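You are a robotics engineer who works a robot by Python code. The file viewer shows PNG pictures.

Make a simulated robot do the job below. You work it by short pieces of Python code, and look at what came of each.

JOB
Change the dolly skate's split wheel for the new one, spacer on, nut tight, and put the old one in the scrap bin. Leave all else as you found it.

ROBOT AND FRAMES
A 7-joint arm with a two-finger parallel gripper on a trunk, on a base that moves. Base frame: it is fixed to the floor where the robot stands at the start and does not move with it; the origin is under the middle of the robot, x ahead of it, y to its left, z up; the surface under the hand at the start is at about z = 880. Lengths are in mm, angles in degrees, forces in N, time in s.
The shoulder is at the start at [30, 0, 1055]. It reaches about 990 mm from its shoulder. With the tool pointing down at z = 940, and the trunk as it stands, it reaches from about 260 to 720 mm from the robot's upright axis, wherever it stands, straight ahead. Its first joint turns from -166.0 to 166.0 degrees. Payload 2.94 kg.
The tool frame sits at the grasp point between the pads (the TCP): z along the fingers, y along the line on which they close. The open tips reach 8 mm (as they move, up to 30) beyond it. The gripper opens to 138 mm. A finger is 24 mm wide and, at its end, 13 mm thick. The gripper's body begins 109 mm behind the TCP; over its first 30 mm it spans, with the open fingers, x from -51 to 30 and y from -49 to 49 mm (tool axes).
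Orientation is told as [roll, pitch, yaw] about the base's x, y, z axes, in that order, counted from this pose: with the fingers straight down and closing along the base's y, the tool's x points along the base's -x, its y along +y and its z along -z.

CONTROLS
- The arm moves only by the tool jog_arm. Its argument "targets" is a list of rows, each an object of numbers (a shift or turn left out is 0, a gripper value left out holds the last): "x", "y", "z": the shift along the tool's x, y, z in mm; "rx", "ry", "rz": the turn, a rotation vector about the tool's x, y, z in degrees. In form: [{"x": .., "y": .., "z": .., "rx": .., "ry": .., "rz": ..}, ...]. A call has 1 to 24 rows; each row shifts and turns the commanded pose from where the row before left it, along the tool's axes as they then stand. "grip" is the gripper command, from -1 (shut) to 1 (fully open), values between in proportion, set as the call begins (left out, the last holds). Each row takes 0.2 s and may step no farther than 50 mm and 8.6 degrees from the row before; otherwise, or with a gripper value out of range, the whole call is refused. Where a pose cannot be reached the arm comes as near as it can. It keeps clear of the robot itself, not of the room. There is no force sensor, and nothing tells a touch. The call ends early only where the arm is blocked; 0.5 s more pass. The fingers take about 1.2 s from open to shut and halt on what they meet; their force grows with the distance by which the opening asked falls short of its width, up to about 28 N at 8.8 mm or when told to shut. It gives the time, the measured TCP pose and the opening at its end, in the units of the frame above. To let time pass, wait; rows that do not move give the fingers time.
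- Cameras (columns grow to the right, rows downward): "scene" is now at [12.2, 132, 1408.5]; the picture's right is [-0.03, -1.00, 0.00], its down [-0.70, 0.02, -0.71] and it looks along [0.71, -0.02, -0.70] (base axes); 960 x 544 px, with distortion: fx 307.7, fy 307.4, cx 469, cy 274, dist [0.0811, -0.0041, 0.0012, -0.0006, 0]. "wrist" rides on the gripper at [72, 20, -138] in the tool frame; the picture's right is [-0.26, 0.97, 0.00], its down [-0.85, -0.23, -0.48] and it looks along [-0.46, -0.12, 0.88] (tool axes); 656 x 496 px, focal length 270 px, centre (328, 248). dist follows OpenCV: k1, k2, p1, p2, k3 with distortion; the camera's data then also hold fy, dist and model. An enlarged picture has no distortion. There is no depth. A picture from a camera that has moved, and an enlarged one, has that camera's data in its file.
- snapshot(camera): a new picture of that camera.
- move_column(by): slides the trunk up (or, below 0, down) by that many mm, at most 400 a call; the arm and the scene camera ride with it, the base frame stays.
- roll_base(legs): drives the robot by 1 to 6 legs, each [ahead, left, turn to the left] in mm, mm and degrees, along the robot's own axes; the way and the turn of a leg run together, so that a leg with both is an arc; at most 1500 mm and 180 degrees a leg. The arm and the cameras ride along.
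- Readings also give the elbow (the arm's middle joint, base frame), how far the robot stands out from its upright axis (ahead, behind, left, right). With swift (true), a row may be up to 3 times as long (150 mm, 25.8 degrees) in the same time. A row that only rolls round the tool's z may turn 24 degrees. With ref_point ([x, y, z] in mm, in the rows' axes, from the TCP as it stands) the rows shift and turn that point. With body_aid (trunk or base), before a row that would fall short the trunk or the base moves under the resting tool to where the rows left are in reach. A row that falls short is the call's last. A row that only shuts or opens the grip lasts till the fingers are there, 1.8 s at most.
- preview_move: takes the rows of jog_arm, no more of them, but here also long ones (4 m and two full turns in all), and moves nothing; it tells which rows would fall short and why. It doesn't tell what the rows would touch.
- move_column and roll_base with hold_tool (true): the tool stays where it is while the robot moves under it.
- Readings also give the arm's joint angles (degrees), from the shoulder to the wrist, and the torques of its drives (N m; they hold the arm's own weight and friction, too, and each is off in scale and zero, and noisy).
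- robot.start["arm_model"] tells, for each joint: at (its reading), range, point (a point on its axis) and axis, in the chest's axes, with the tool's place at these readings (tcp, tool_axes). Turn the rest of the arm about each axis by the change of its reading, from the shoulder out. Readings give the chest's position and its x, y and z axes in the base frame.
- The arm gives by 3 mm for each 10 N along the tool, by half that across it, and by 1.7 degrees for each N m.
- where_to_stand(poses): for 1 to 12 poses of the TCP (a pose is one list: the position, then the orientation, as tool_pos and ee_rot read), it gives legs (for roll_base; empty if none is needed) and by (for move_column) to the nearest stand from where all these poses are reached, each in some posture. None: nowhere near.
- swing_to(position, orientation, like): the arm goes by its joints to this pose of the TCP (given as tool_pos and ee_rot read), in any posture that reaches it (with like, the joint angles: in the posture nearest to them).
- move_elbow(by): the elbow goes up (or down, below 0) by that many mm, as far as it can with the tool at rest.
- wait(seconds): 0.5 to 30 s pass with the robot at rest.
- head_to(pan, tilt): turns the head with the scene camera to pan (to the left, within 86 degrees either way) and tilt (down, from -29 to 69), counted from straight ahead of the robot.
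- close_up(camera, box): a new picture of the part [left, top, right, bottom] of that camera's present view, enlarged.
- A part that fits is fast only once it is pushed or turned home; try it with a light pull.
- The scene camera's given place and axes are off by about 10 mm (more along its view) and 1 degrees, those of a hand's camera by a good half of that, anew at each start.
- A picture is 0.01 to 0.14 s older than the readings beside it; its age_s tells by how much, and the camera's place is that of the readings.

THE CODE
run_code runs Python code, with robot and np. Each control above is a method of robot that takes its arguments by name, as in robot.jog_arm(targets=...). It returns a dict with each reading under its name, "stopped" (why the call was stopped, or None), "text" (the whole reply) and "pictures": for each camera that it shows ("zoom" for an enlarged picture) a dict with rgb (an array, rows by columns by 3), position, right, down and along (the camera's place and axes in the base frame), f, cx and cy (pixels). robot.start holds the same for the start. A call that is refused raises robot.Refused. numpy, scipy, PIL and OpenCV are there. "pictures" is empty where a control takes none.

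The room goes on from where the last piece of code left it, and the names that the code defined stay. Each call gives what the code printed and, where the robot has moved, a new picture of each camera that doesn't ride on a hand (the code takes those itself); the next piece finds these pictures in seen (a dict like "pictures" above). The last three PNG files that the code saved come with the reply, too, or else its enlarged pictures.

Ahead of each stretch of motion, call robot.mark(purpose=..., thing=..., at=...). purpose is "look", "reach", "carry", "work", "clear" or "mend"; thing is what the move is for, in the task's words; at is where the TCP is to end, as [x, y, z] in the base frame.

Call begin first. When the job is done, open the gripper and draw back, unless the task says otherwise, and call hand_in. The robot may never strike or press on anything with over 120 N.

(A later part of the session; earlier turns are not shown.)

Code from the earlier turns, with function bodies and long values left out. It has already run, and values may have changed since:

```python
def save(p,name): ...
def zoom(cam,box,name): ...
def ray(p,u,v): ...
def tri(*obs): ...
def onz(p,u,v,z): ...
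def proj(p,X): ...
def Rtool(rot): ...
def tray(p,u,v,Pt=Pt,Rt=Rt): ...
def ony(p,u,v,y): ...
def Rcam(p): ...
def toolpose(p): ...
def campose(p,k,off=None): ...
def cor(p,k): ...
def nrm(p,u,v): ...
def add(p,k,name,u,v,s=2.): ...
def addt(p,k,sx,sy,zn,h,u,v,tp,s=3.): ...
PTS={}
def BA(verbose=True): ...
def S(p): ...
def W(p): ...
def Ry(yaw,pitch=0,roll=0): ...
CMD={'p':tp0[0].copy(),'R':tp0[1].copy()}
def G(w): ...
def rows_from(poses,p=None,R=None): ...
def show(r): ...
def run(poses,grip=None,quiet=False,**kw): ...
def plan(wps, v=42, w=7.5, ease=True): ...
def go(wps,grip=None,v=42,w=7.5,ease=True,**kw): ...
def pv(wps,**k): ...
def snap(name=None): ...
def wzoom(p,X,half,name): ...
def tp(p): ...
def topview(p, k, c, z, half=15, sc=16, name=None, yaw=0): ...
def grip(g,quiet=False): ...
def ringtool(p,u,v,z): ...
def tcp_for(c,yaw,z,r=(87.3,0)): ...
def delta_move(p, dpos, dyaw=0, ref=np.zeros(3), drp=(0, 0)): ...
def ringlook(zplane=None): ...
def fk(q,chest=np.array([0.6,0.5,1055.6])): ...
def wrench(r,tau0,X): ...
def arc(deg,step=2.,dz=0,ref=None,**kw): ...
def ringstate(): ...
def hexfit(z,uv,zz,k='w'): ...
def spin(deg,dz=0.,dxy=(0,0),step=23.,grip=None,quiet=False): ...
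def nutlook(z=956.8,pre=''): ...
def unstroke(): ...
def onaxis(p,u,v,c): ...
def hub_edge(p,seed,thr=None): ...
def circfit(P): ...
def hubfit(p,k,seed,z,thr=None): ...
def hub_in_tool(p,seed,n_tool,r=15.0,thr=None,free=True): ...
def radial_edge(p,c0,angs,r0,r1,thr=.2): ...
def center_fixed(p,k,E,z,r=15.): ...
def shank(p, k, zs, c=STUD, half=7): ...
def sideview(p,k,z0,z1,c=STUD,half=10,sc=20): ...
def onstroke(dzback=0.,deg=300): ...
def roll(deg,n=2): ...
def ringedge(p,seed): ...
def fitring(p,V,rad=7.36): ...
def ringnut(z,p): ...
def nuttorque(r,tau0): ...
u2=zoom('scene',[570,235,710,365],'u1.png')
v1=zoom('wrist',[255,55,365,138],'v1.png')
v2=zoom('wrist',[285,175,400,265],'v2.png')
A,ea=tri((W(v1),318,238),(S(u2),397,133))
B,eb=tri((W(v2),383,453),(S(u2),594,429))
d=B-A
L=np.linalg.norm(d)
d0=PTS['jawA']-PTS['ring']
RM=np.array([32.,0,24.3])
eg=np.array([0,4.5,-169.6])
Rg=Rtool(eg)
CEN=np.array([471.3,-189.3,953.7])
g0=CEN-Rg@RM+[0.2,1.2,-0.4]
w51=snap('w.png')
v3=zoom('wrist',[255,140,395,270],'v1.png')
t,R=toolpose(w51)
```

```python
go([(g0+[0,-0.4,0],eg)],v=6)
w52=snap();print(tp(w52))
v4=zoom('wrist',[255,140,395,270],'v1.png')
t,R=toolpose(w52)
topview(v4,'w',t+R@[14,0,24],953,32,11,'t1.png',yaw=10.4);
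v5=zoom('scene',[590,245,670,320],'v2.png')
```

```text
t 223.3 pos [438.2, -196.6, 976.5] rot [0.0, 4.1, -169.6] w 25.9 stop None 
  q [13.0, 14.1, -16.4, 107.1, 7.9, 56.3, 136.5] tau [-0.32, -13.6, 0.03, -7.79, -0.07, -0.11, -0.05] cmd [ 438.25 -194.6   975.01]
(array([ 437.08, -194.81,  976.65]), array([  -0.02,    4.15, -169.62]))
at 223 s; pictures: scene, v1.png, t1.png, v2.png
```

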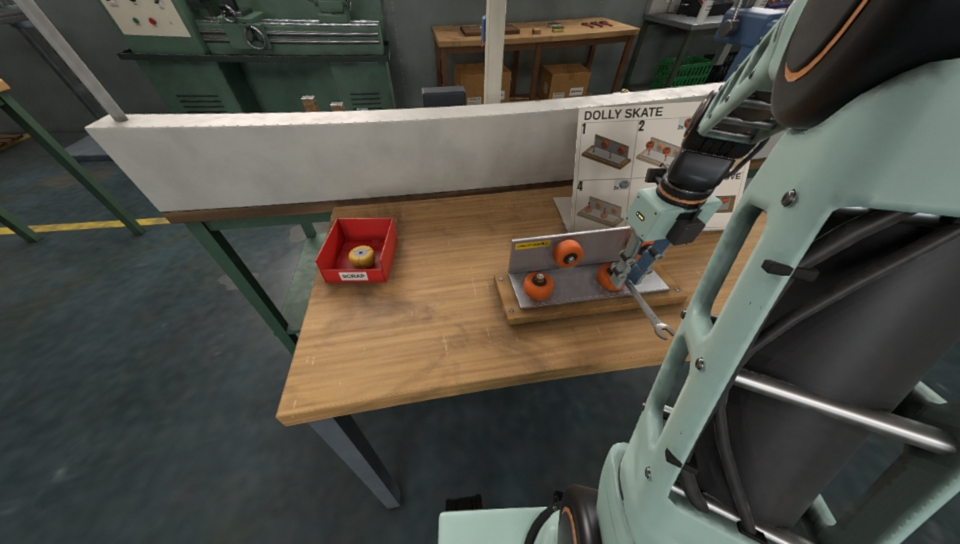

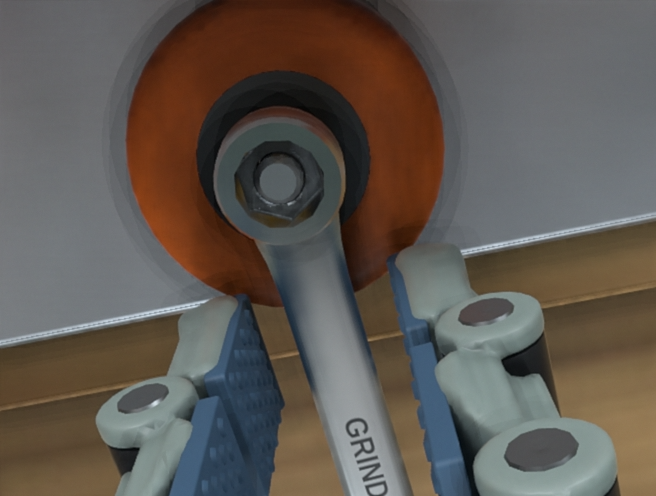

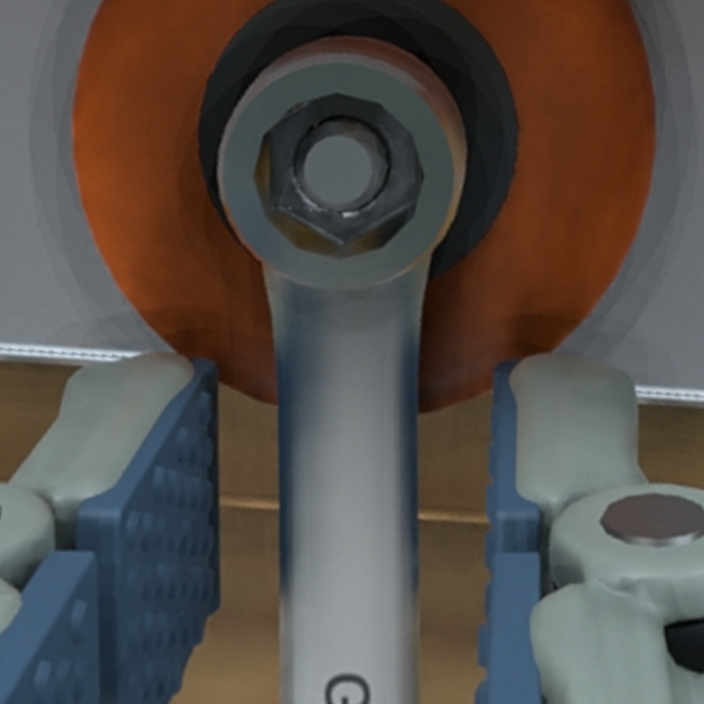

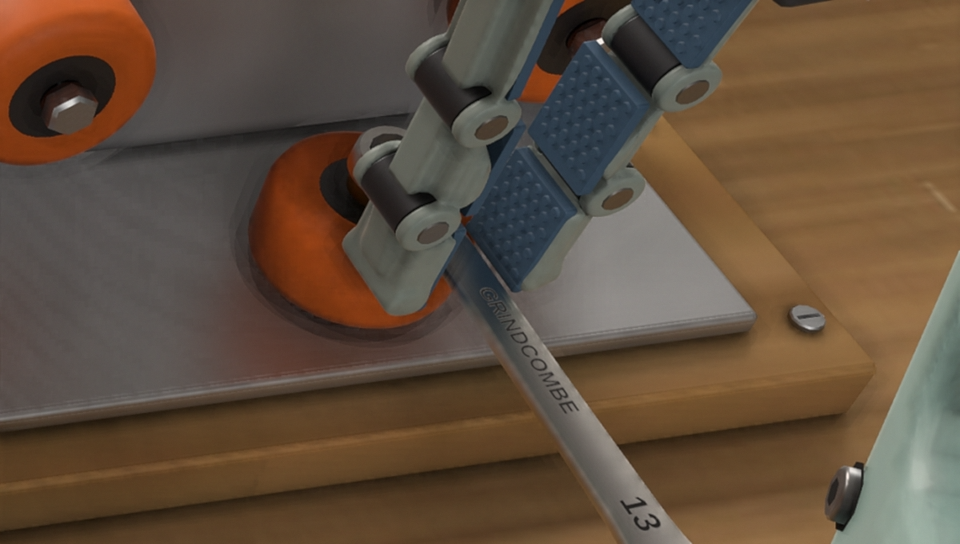

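```python
grip(-1)
w53=snap();v6=zoom('wrist',[255,140,395,270],'v0.png')
RM=np.array([32.5,0,25.3])
wp=delta_move(w53,[0,0.2,0.6],0,RM,drp=(0,-4.4))
wp2=(wp[0]+[0,0,4],wp[1])
robot.mark(purpose='mend',thing='spanner off the nut',at=list(map(float,wp2[0])))
go([wp,wp2],v=2,w=1.5,ease=False)
w54=snap();print(tp(w54))
v7=zoom('wrist',[255,140,395,270],'v1.png')
v8=zoom('scene',[590,245,690,345],'v2.png')
```

```text
t 224.1 pos [438.2, -196.6, 976.3] rot [-0.1, 4.2, -169.6] w 13.0 stop None 
  q [13.0, 14.1, -16.4, 107.1, 8.0, 56.3, 136.4] tau [0.01, -13.3, 0.01, -8.14, -0.03, -0.05, -0.11] cmd [ 438.25 -194.6   975.01]
t 225.6 pos [439.9, -196.2, 981.5] rot [-0.2, -0.2, -169.6] w 13.0 stop None 
  q [11.6, 16.6, -16.7, 102.6, 5.4, 61.9, 139.5] tau [-0.44, -14.44, -0.07, -9.93, 0.03, -0.56, -0.04] cmd [ 440.06 -194.07  982.19]
(array([ 439.86, -194.86,  983.42]), array([  -0.24,   -0.19, -169.89]))
at 226 s; pictures: scene, v0.png, v1.png, v2.png
```

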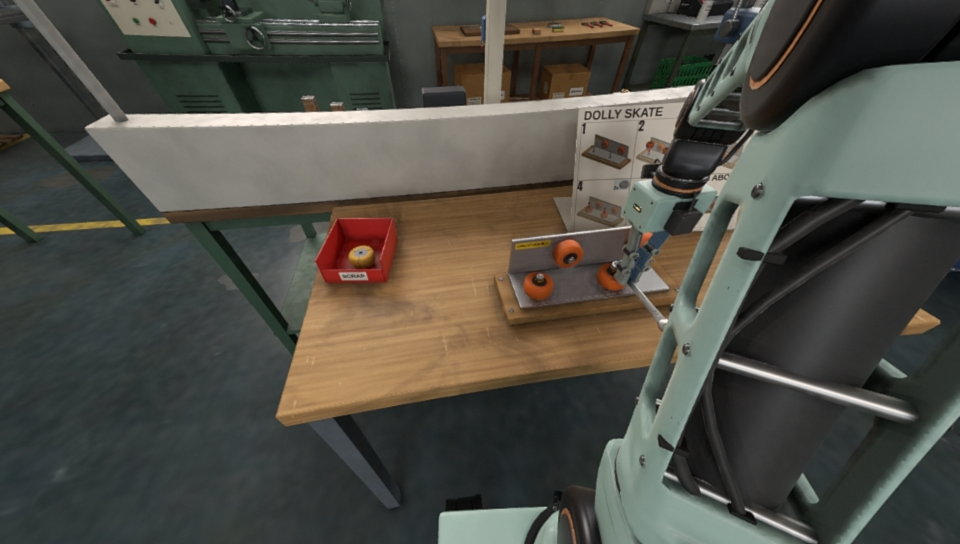

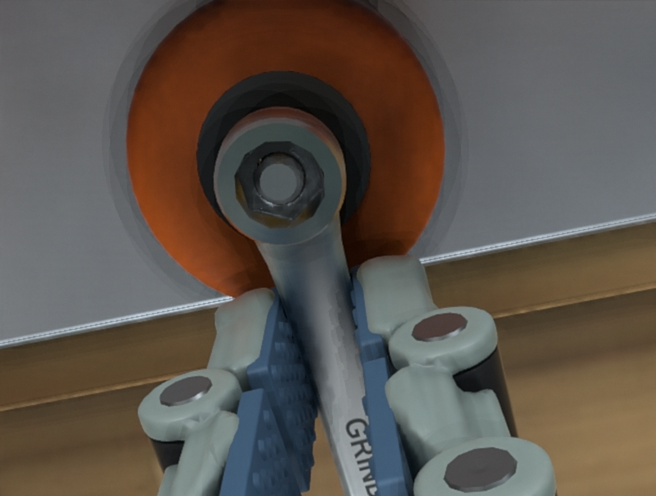

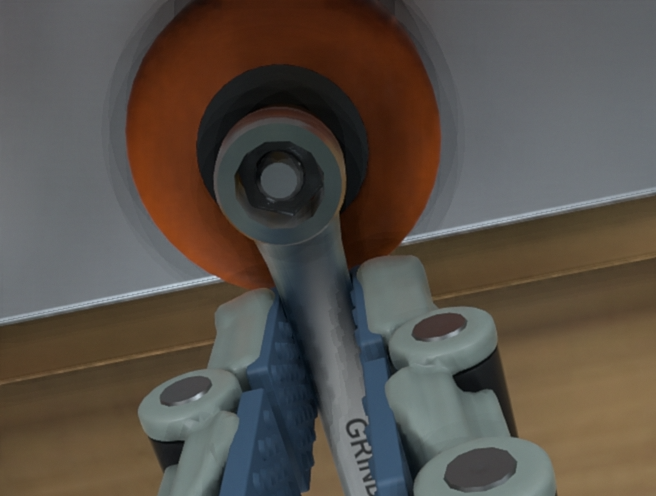

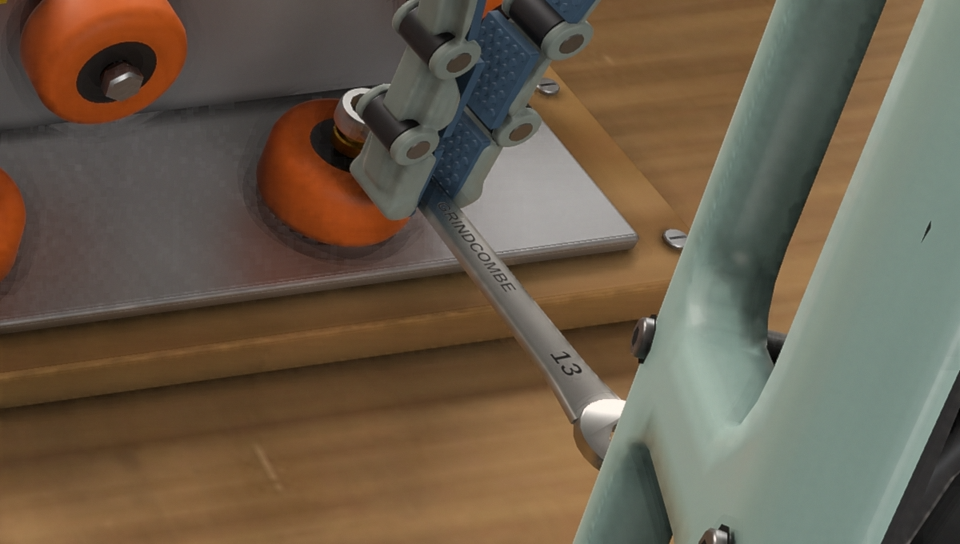

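```python
robot.mark(purpose='carry',thing='spanner',at=list(map(float,CMD['p']+[0,-1.2,16])))
go([(CMD['p']+[0,0,16],CMD['e'])],v=4)
w55=snap('w.png');print(tp(w55))
v9=zoom('wrist',[255,140,395,270],'v1.png')
v10=zoom('scene',[590,235,670,315],'v2.png')
```

```text
t 227.2 pos [439.7, -195.9, 998.2] rot [-0.2, 0.1, -169.8] w 13.0 stop None 
  q [11.4, 15.3, -17.0, 101.3, 5.1, 64.2, 139.7] tau [-0.03, -14.04, -0.07, -8.13, -0.11, 0.07, -0.12] cmd [ 440.06 -194.07  998.19]
(array([ 440.64, -195.97, 1000.12]), array([  -0.24,   -0.03, -169.91]))
at 227 s; pictures: scene, w.png, v1.png, v2.png
```

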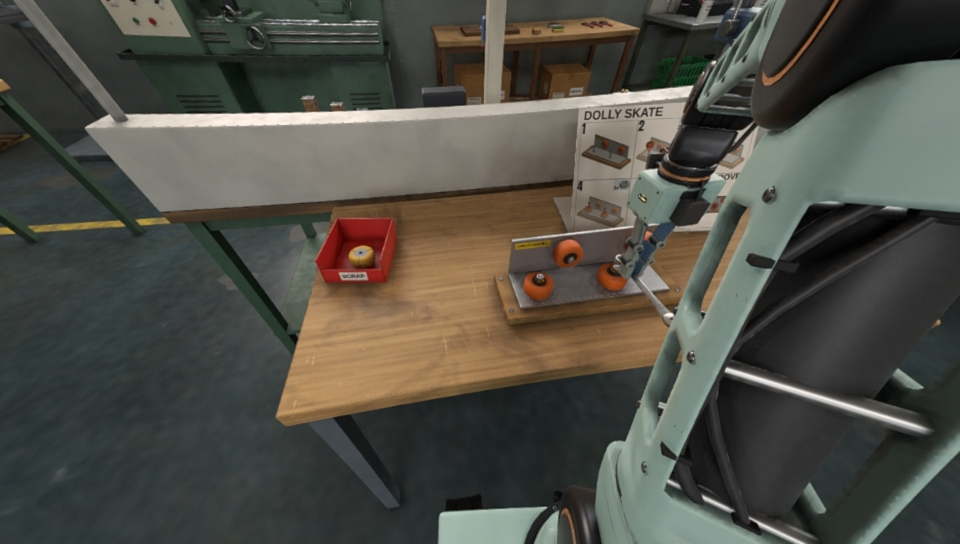

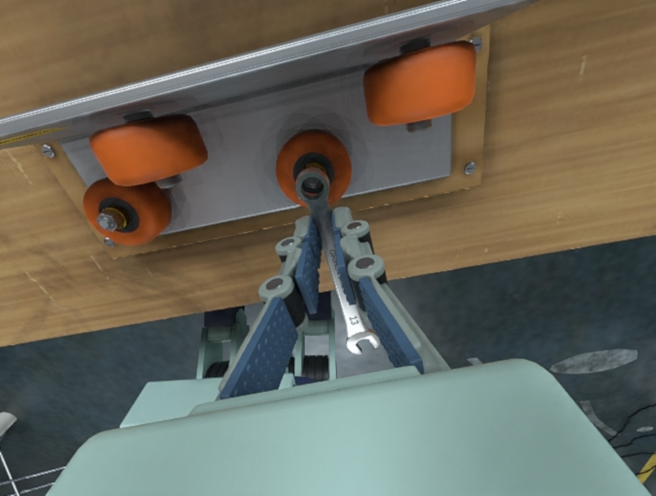

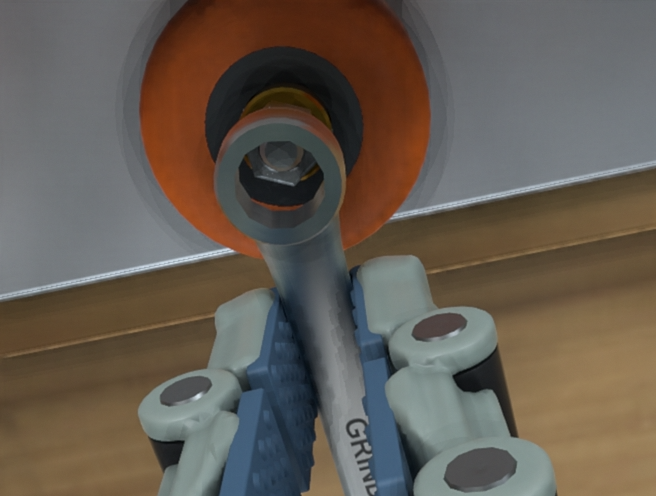

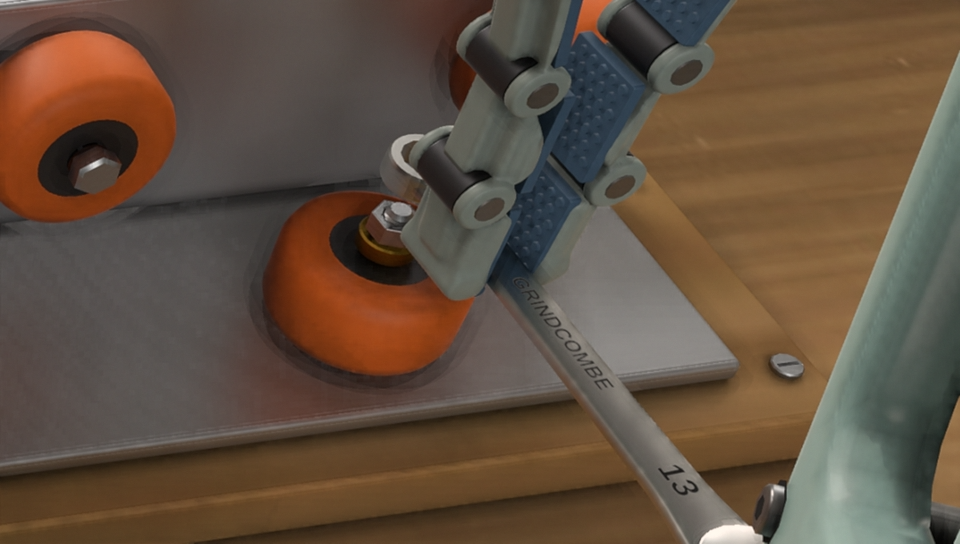

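```python
hp3=np.array([509.7,124.0,909.4]);he3=np.array([0.1,-0.1,0.45])
robot.mark(purpose='carry',thing='spanner',at=[509.7,122.7,909.5])
wps=[(CMD['p']+[0,8,38],[0,0,-165]),([450,-80,1056],[0,0,-110]),([495,90,1052],[0,0,-30]),(hp3+[-1,0,70],he3+[0,0,-3]),(hp3+[0,0,6],he3)]
go(wps,w=8.2)
w56=snap('w.png');print(tp(w56))
s6=zoom('scene',[430,240,500,305],'e2.png')
```

```text
t 232.4 pos [510.6, 121.7, 916.7] rot [0.4, 0.0, 0.1] w 13.0 stop None 
  q [-1.6, 26.9, 16.1, 99.2, -8.4, 55.0, 20.8] tau [-0.29, -16.88, 2.09, -7.54, -0.07, 0.03, -0.05] cmd [509.7 124.  915.4]
(array([509.95, 121.56, 916.62]), array([ 0.3 , -0.1 ,  0.03]))
at 232 s; pictures: scene, w.png, e2.png
```

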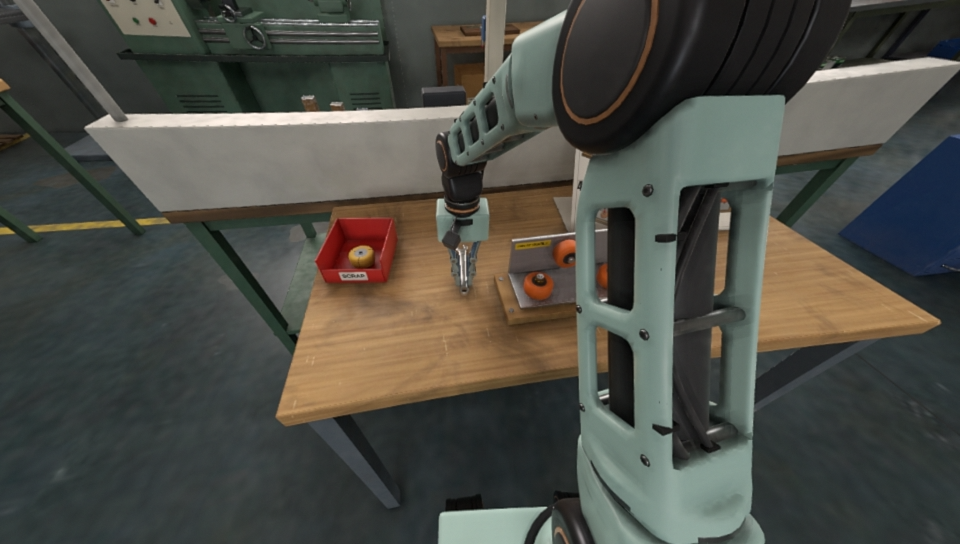

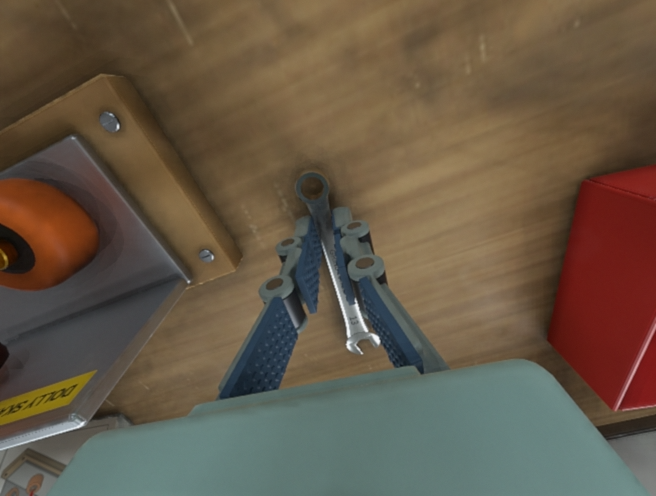

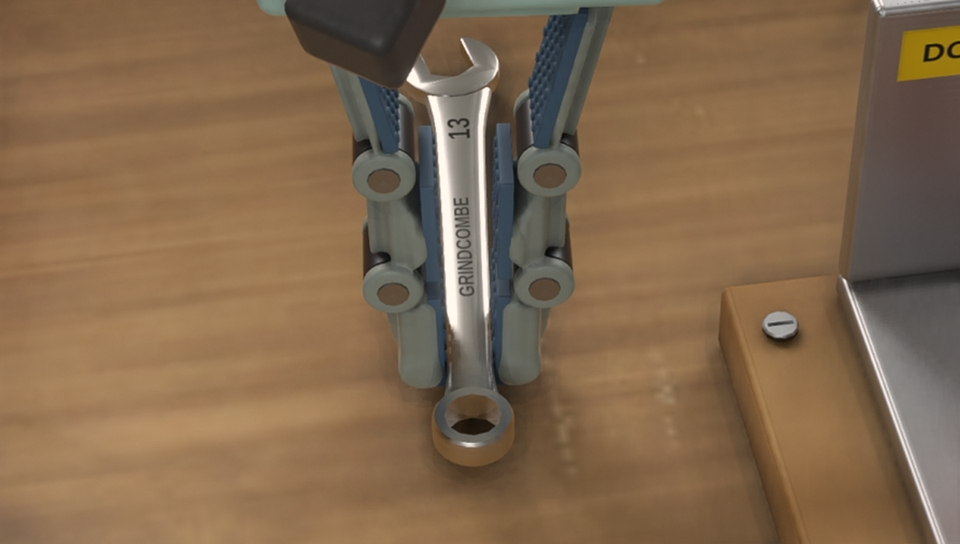

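```python
go([(hp3+[0,0.3,-0.2],he3)],v=4)
robot.mark(purpose='clear',thing='spanner',at=[450,235,1080])
grip(G(32),quiet=True)
go([(hp3+[0,0,45],he3)],v=25,ease=False,quiet=True)
go([(hp3+[-15,35,115],[0,0,4]),([450,236,1080],[0,0,12])],grip=1.0)
y1=zoom('scene',[485,205,700,335],'y1.png')
y2=zoom('scene',[585,250,645,300],'y2.png')
y3=zoom('scene',[300,180,500,310],'y3.png')
```

```text
t 233.4 pos [508.8, 121.9, 910.0] rot [0.4, 0.0, 0.1] w 13.0 stop None 
  q [-1.8, 27.3, 15.9, 99.7, -8.6, 54.0, 21.0] tau [-0.21, -16.68, 2.06, -7.65, -0.13, 0.03, -0.07] cmd [509.7 124.3 909.2]
t 236.8 pos [450.3, 236.7, 1079.1] rot [-0.3, 0.1, 11.8] w 137.9 stop None 
  q [-11.8, 17.3, 22.6, 85.7, -6.9, 78.5, 23.0] tau [0.35, -14.91, 2.08, -8.3, -0.06, 0.07, -0.12] cmd [ 450.  236. 1080.]
at 237 s; pictures: scene, y1.png, y2.png, y3.png
```

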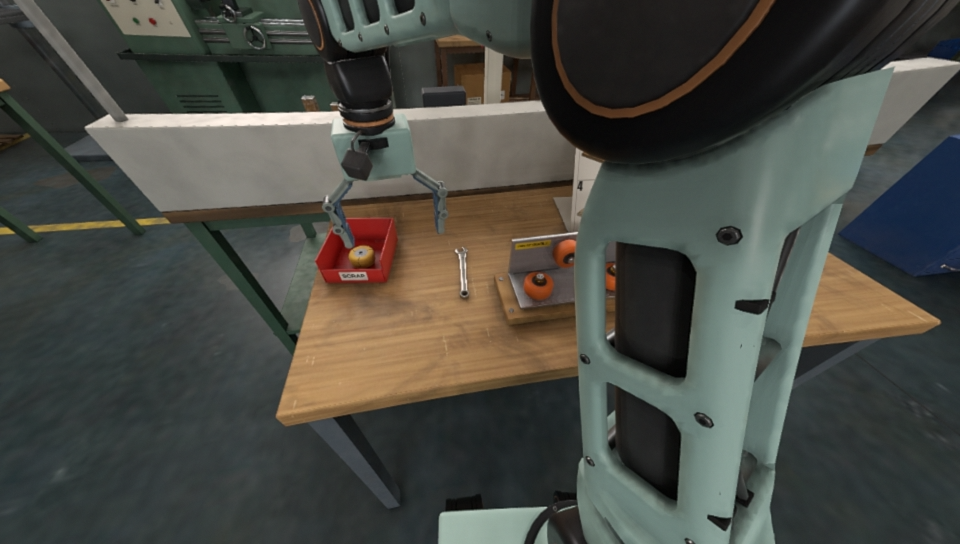

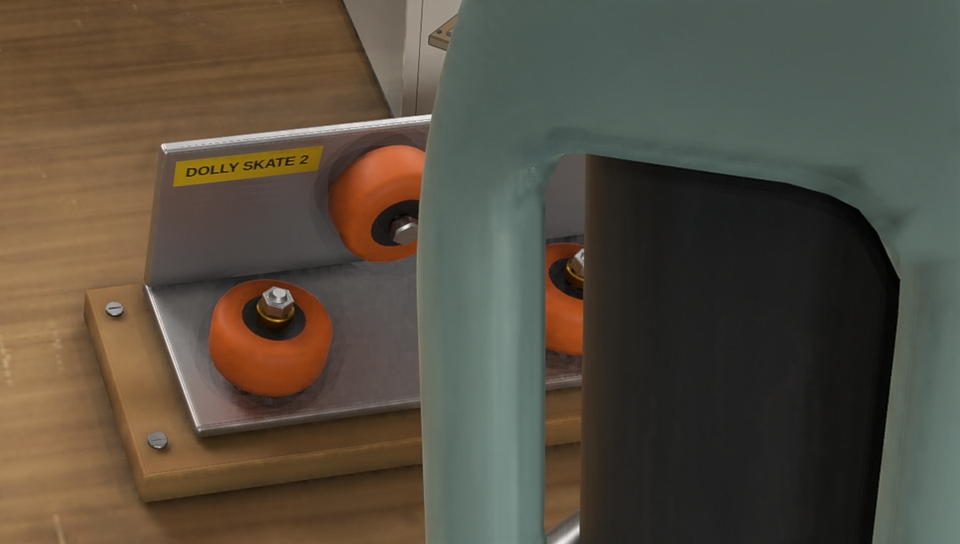

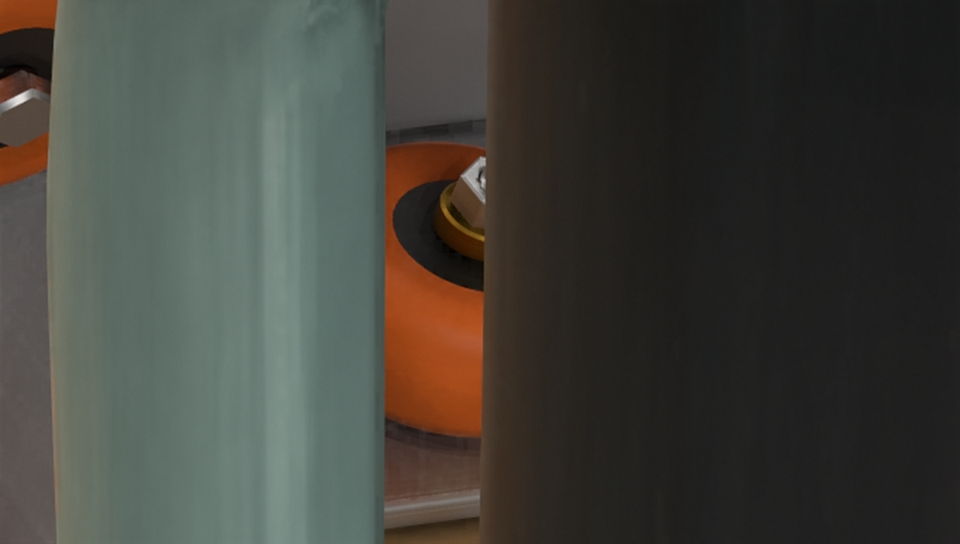

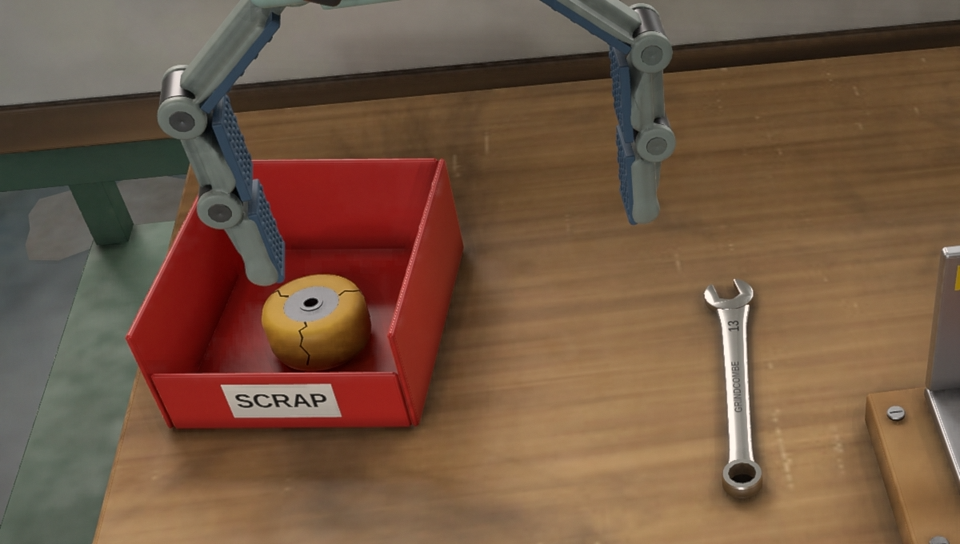

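Request:
hand_in()

```text
Handed in.
```

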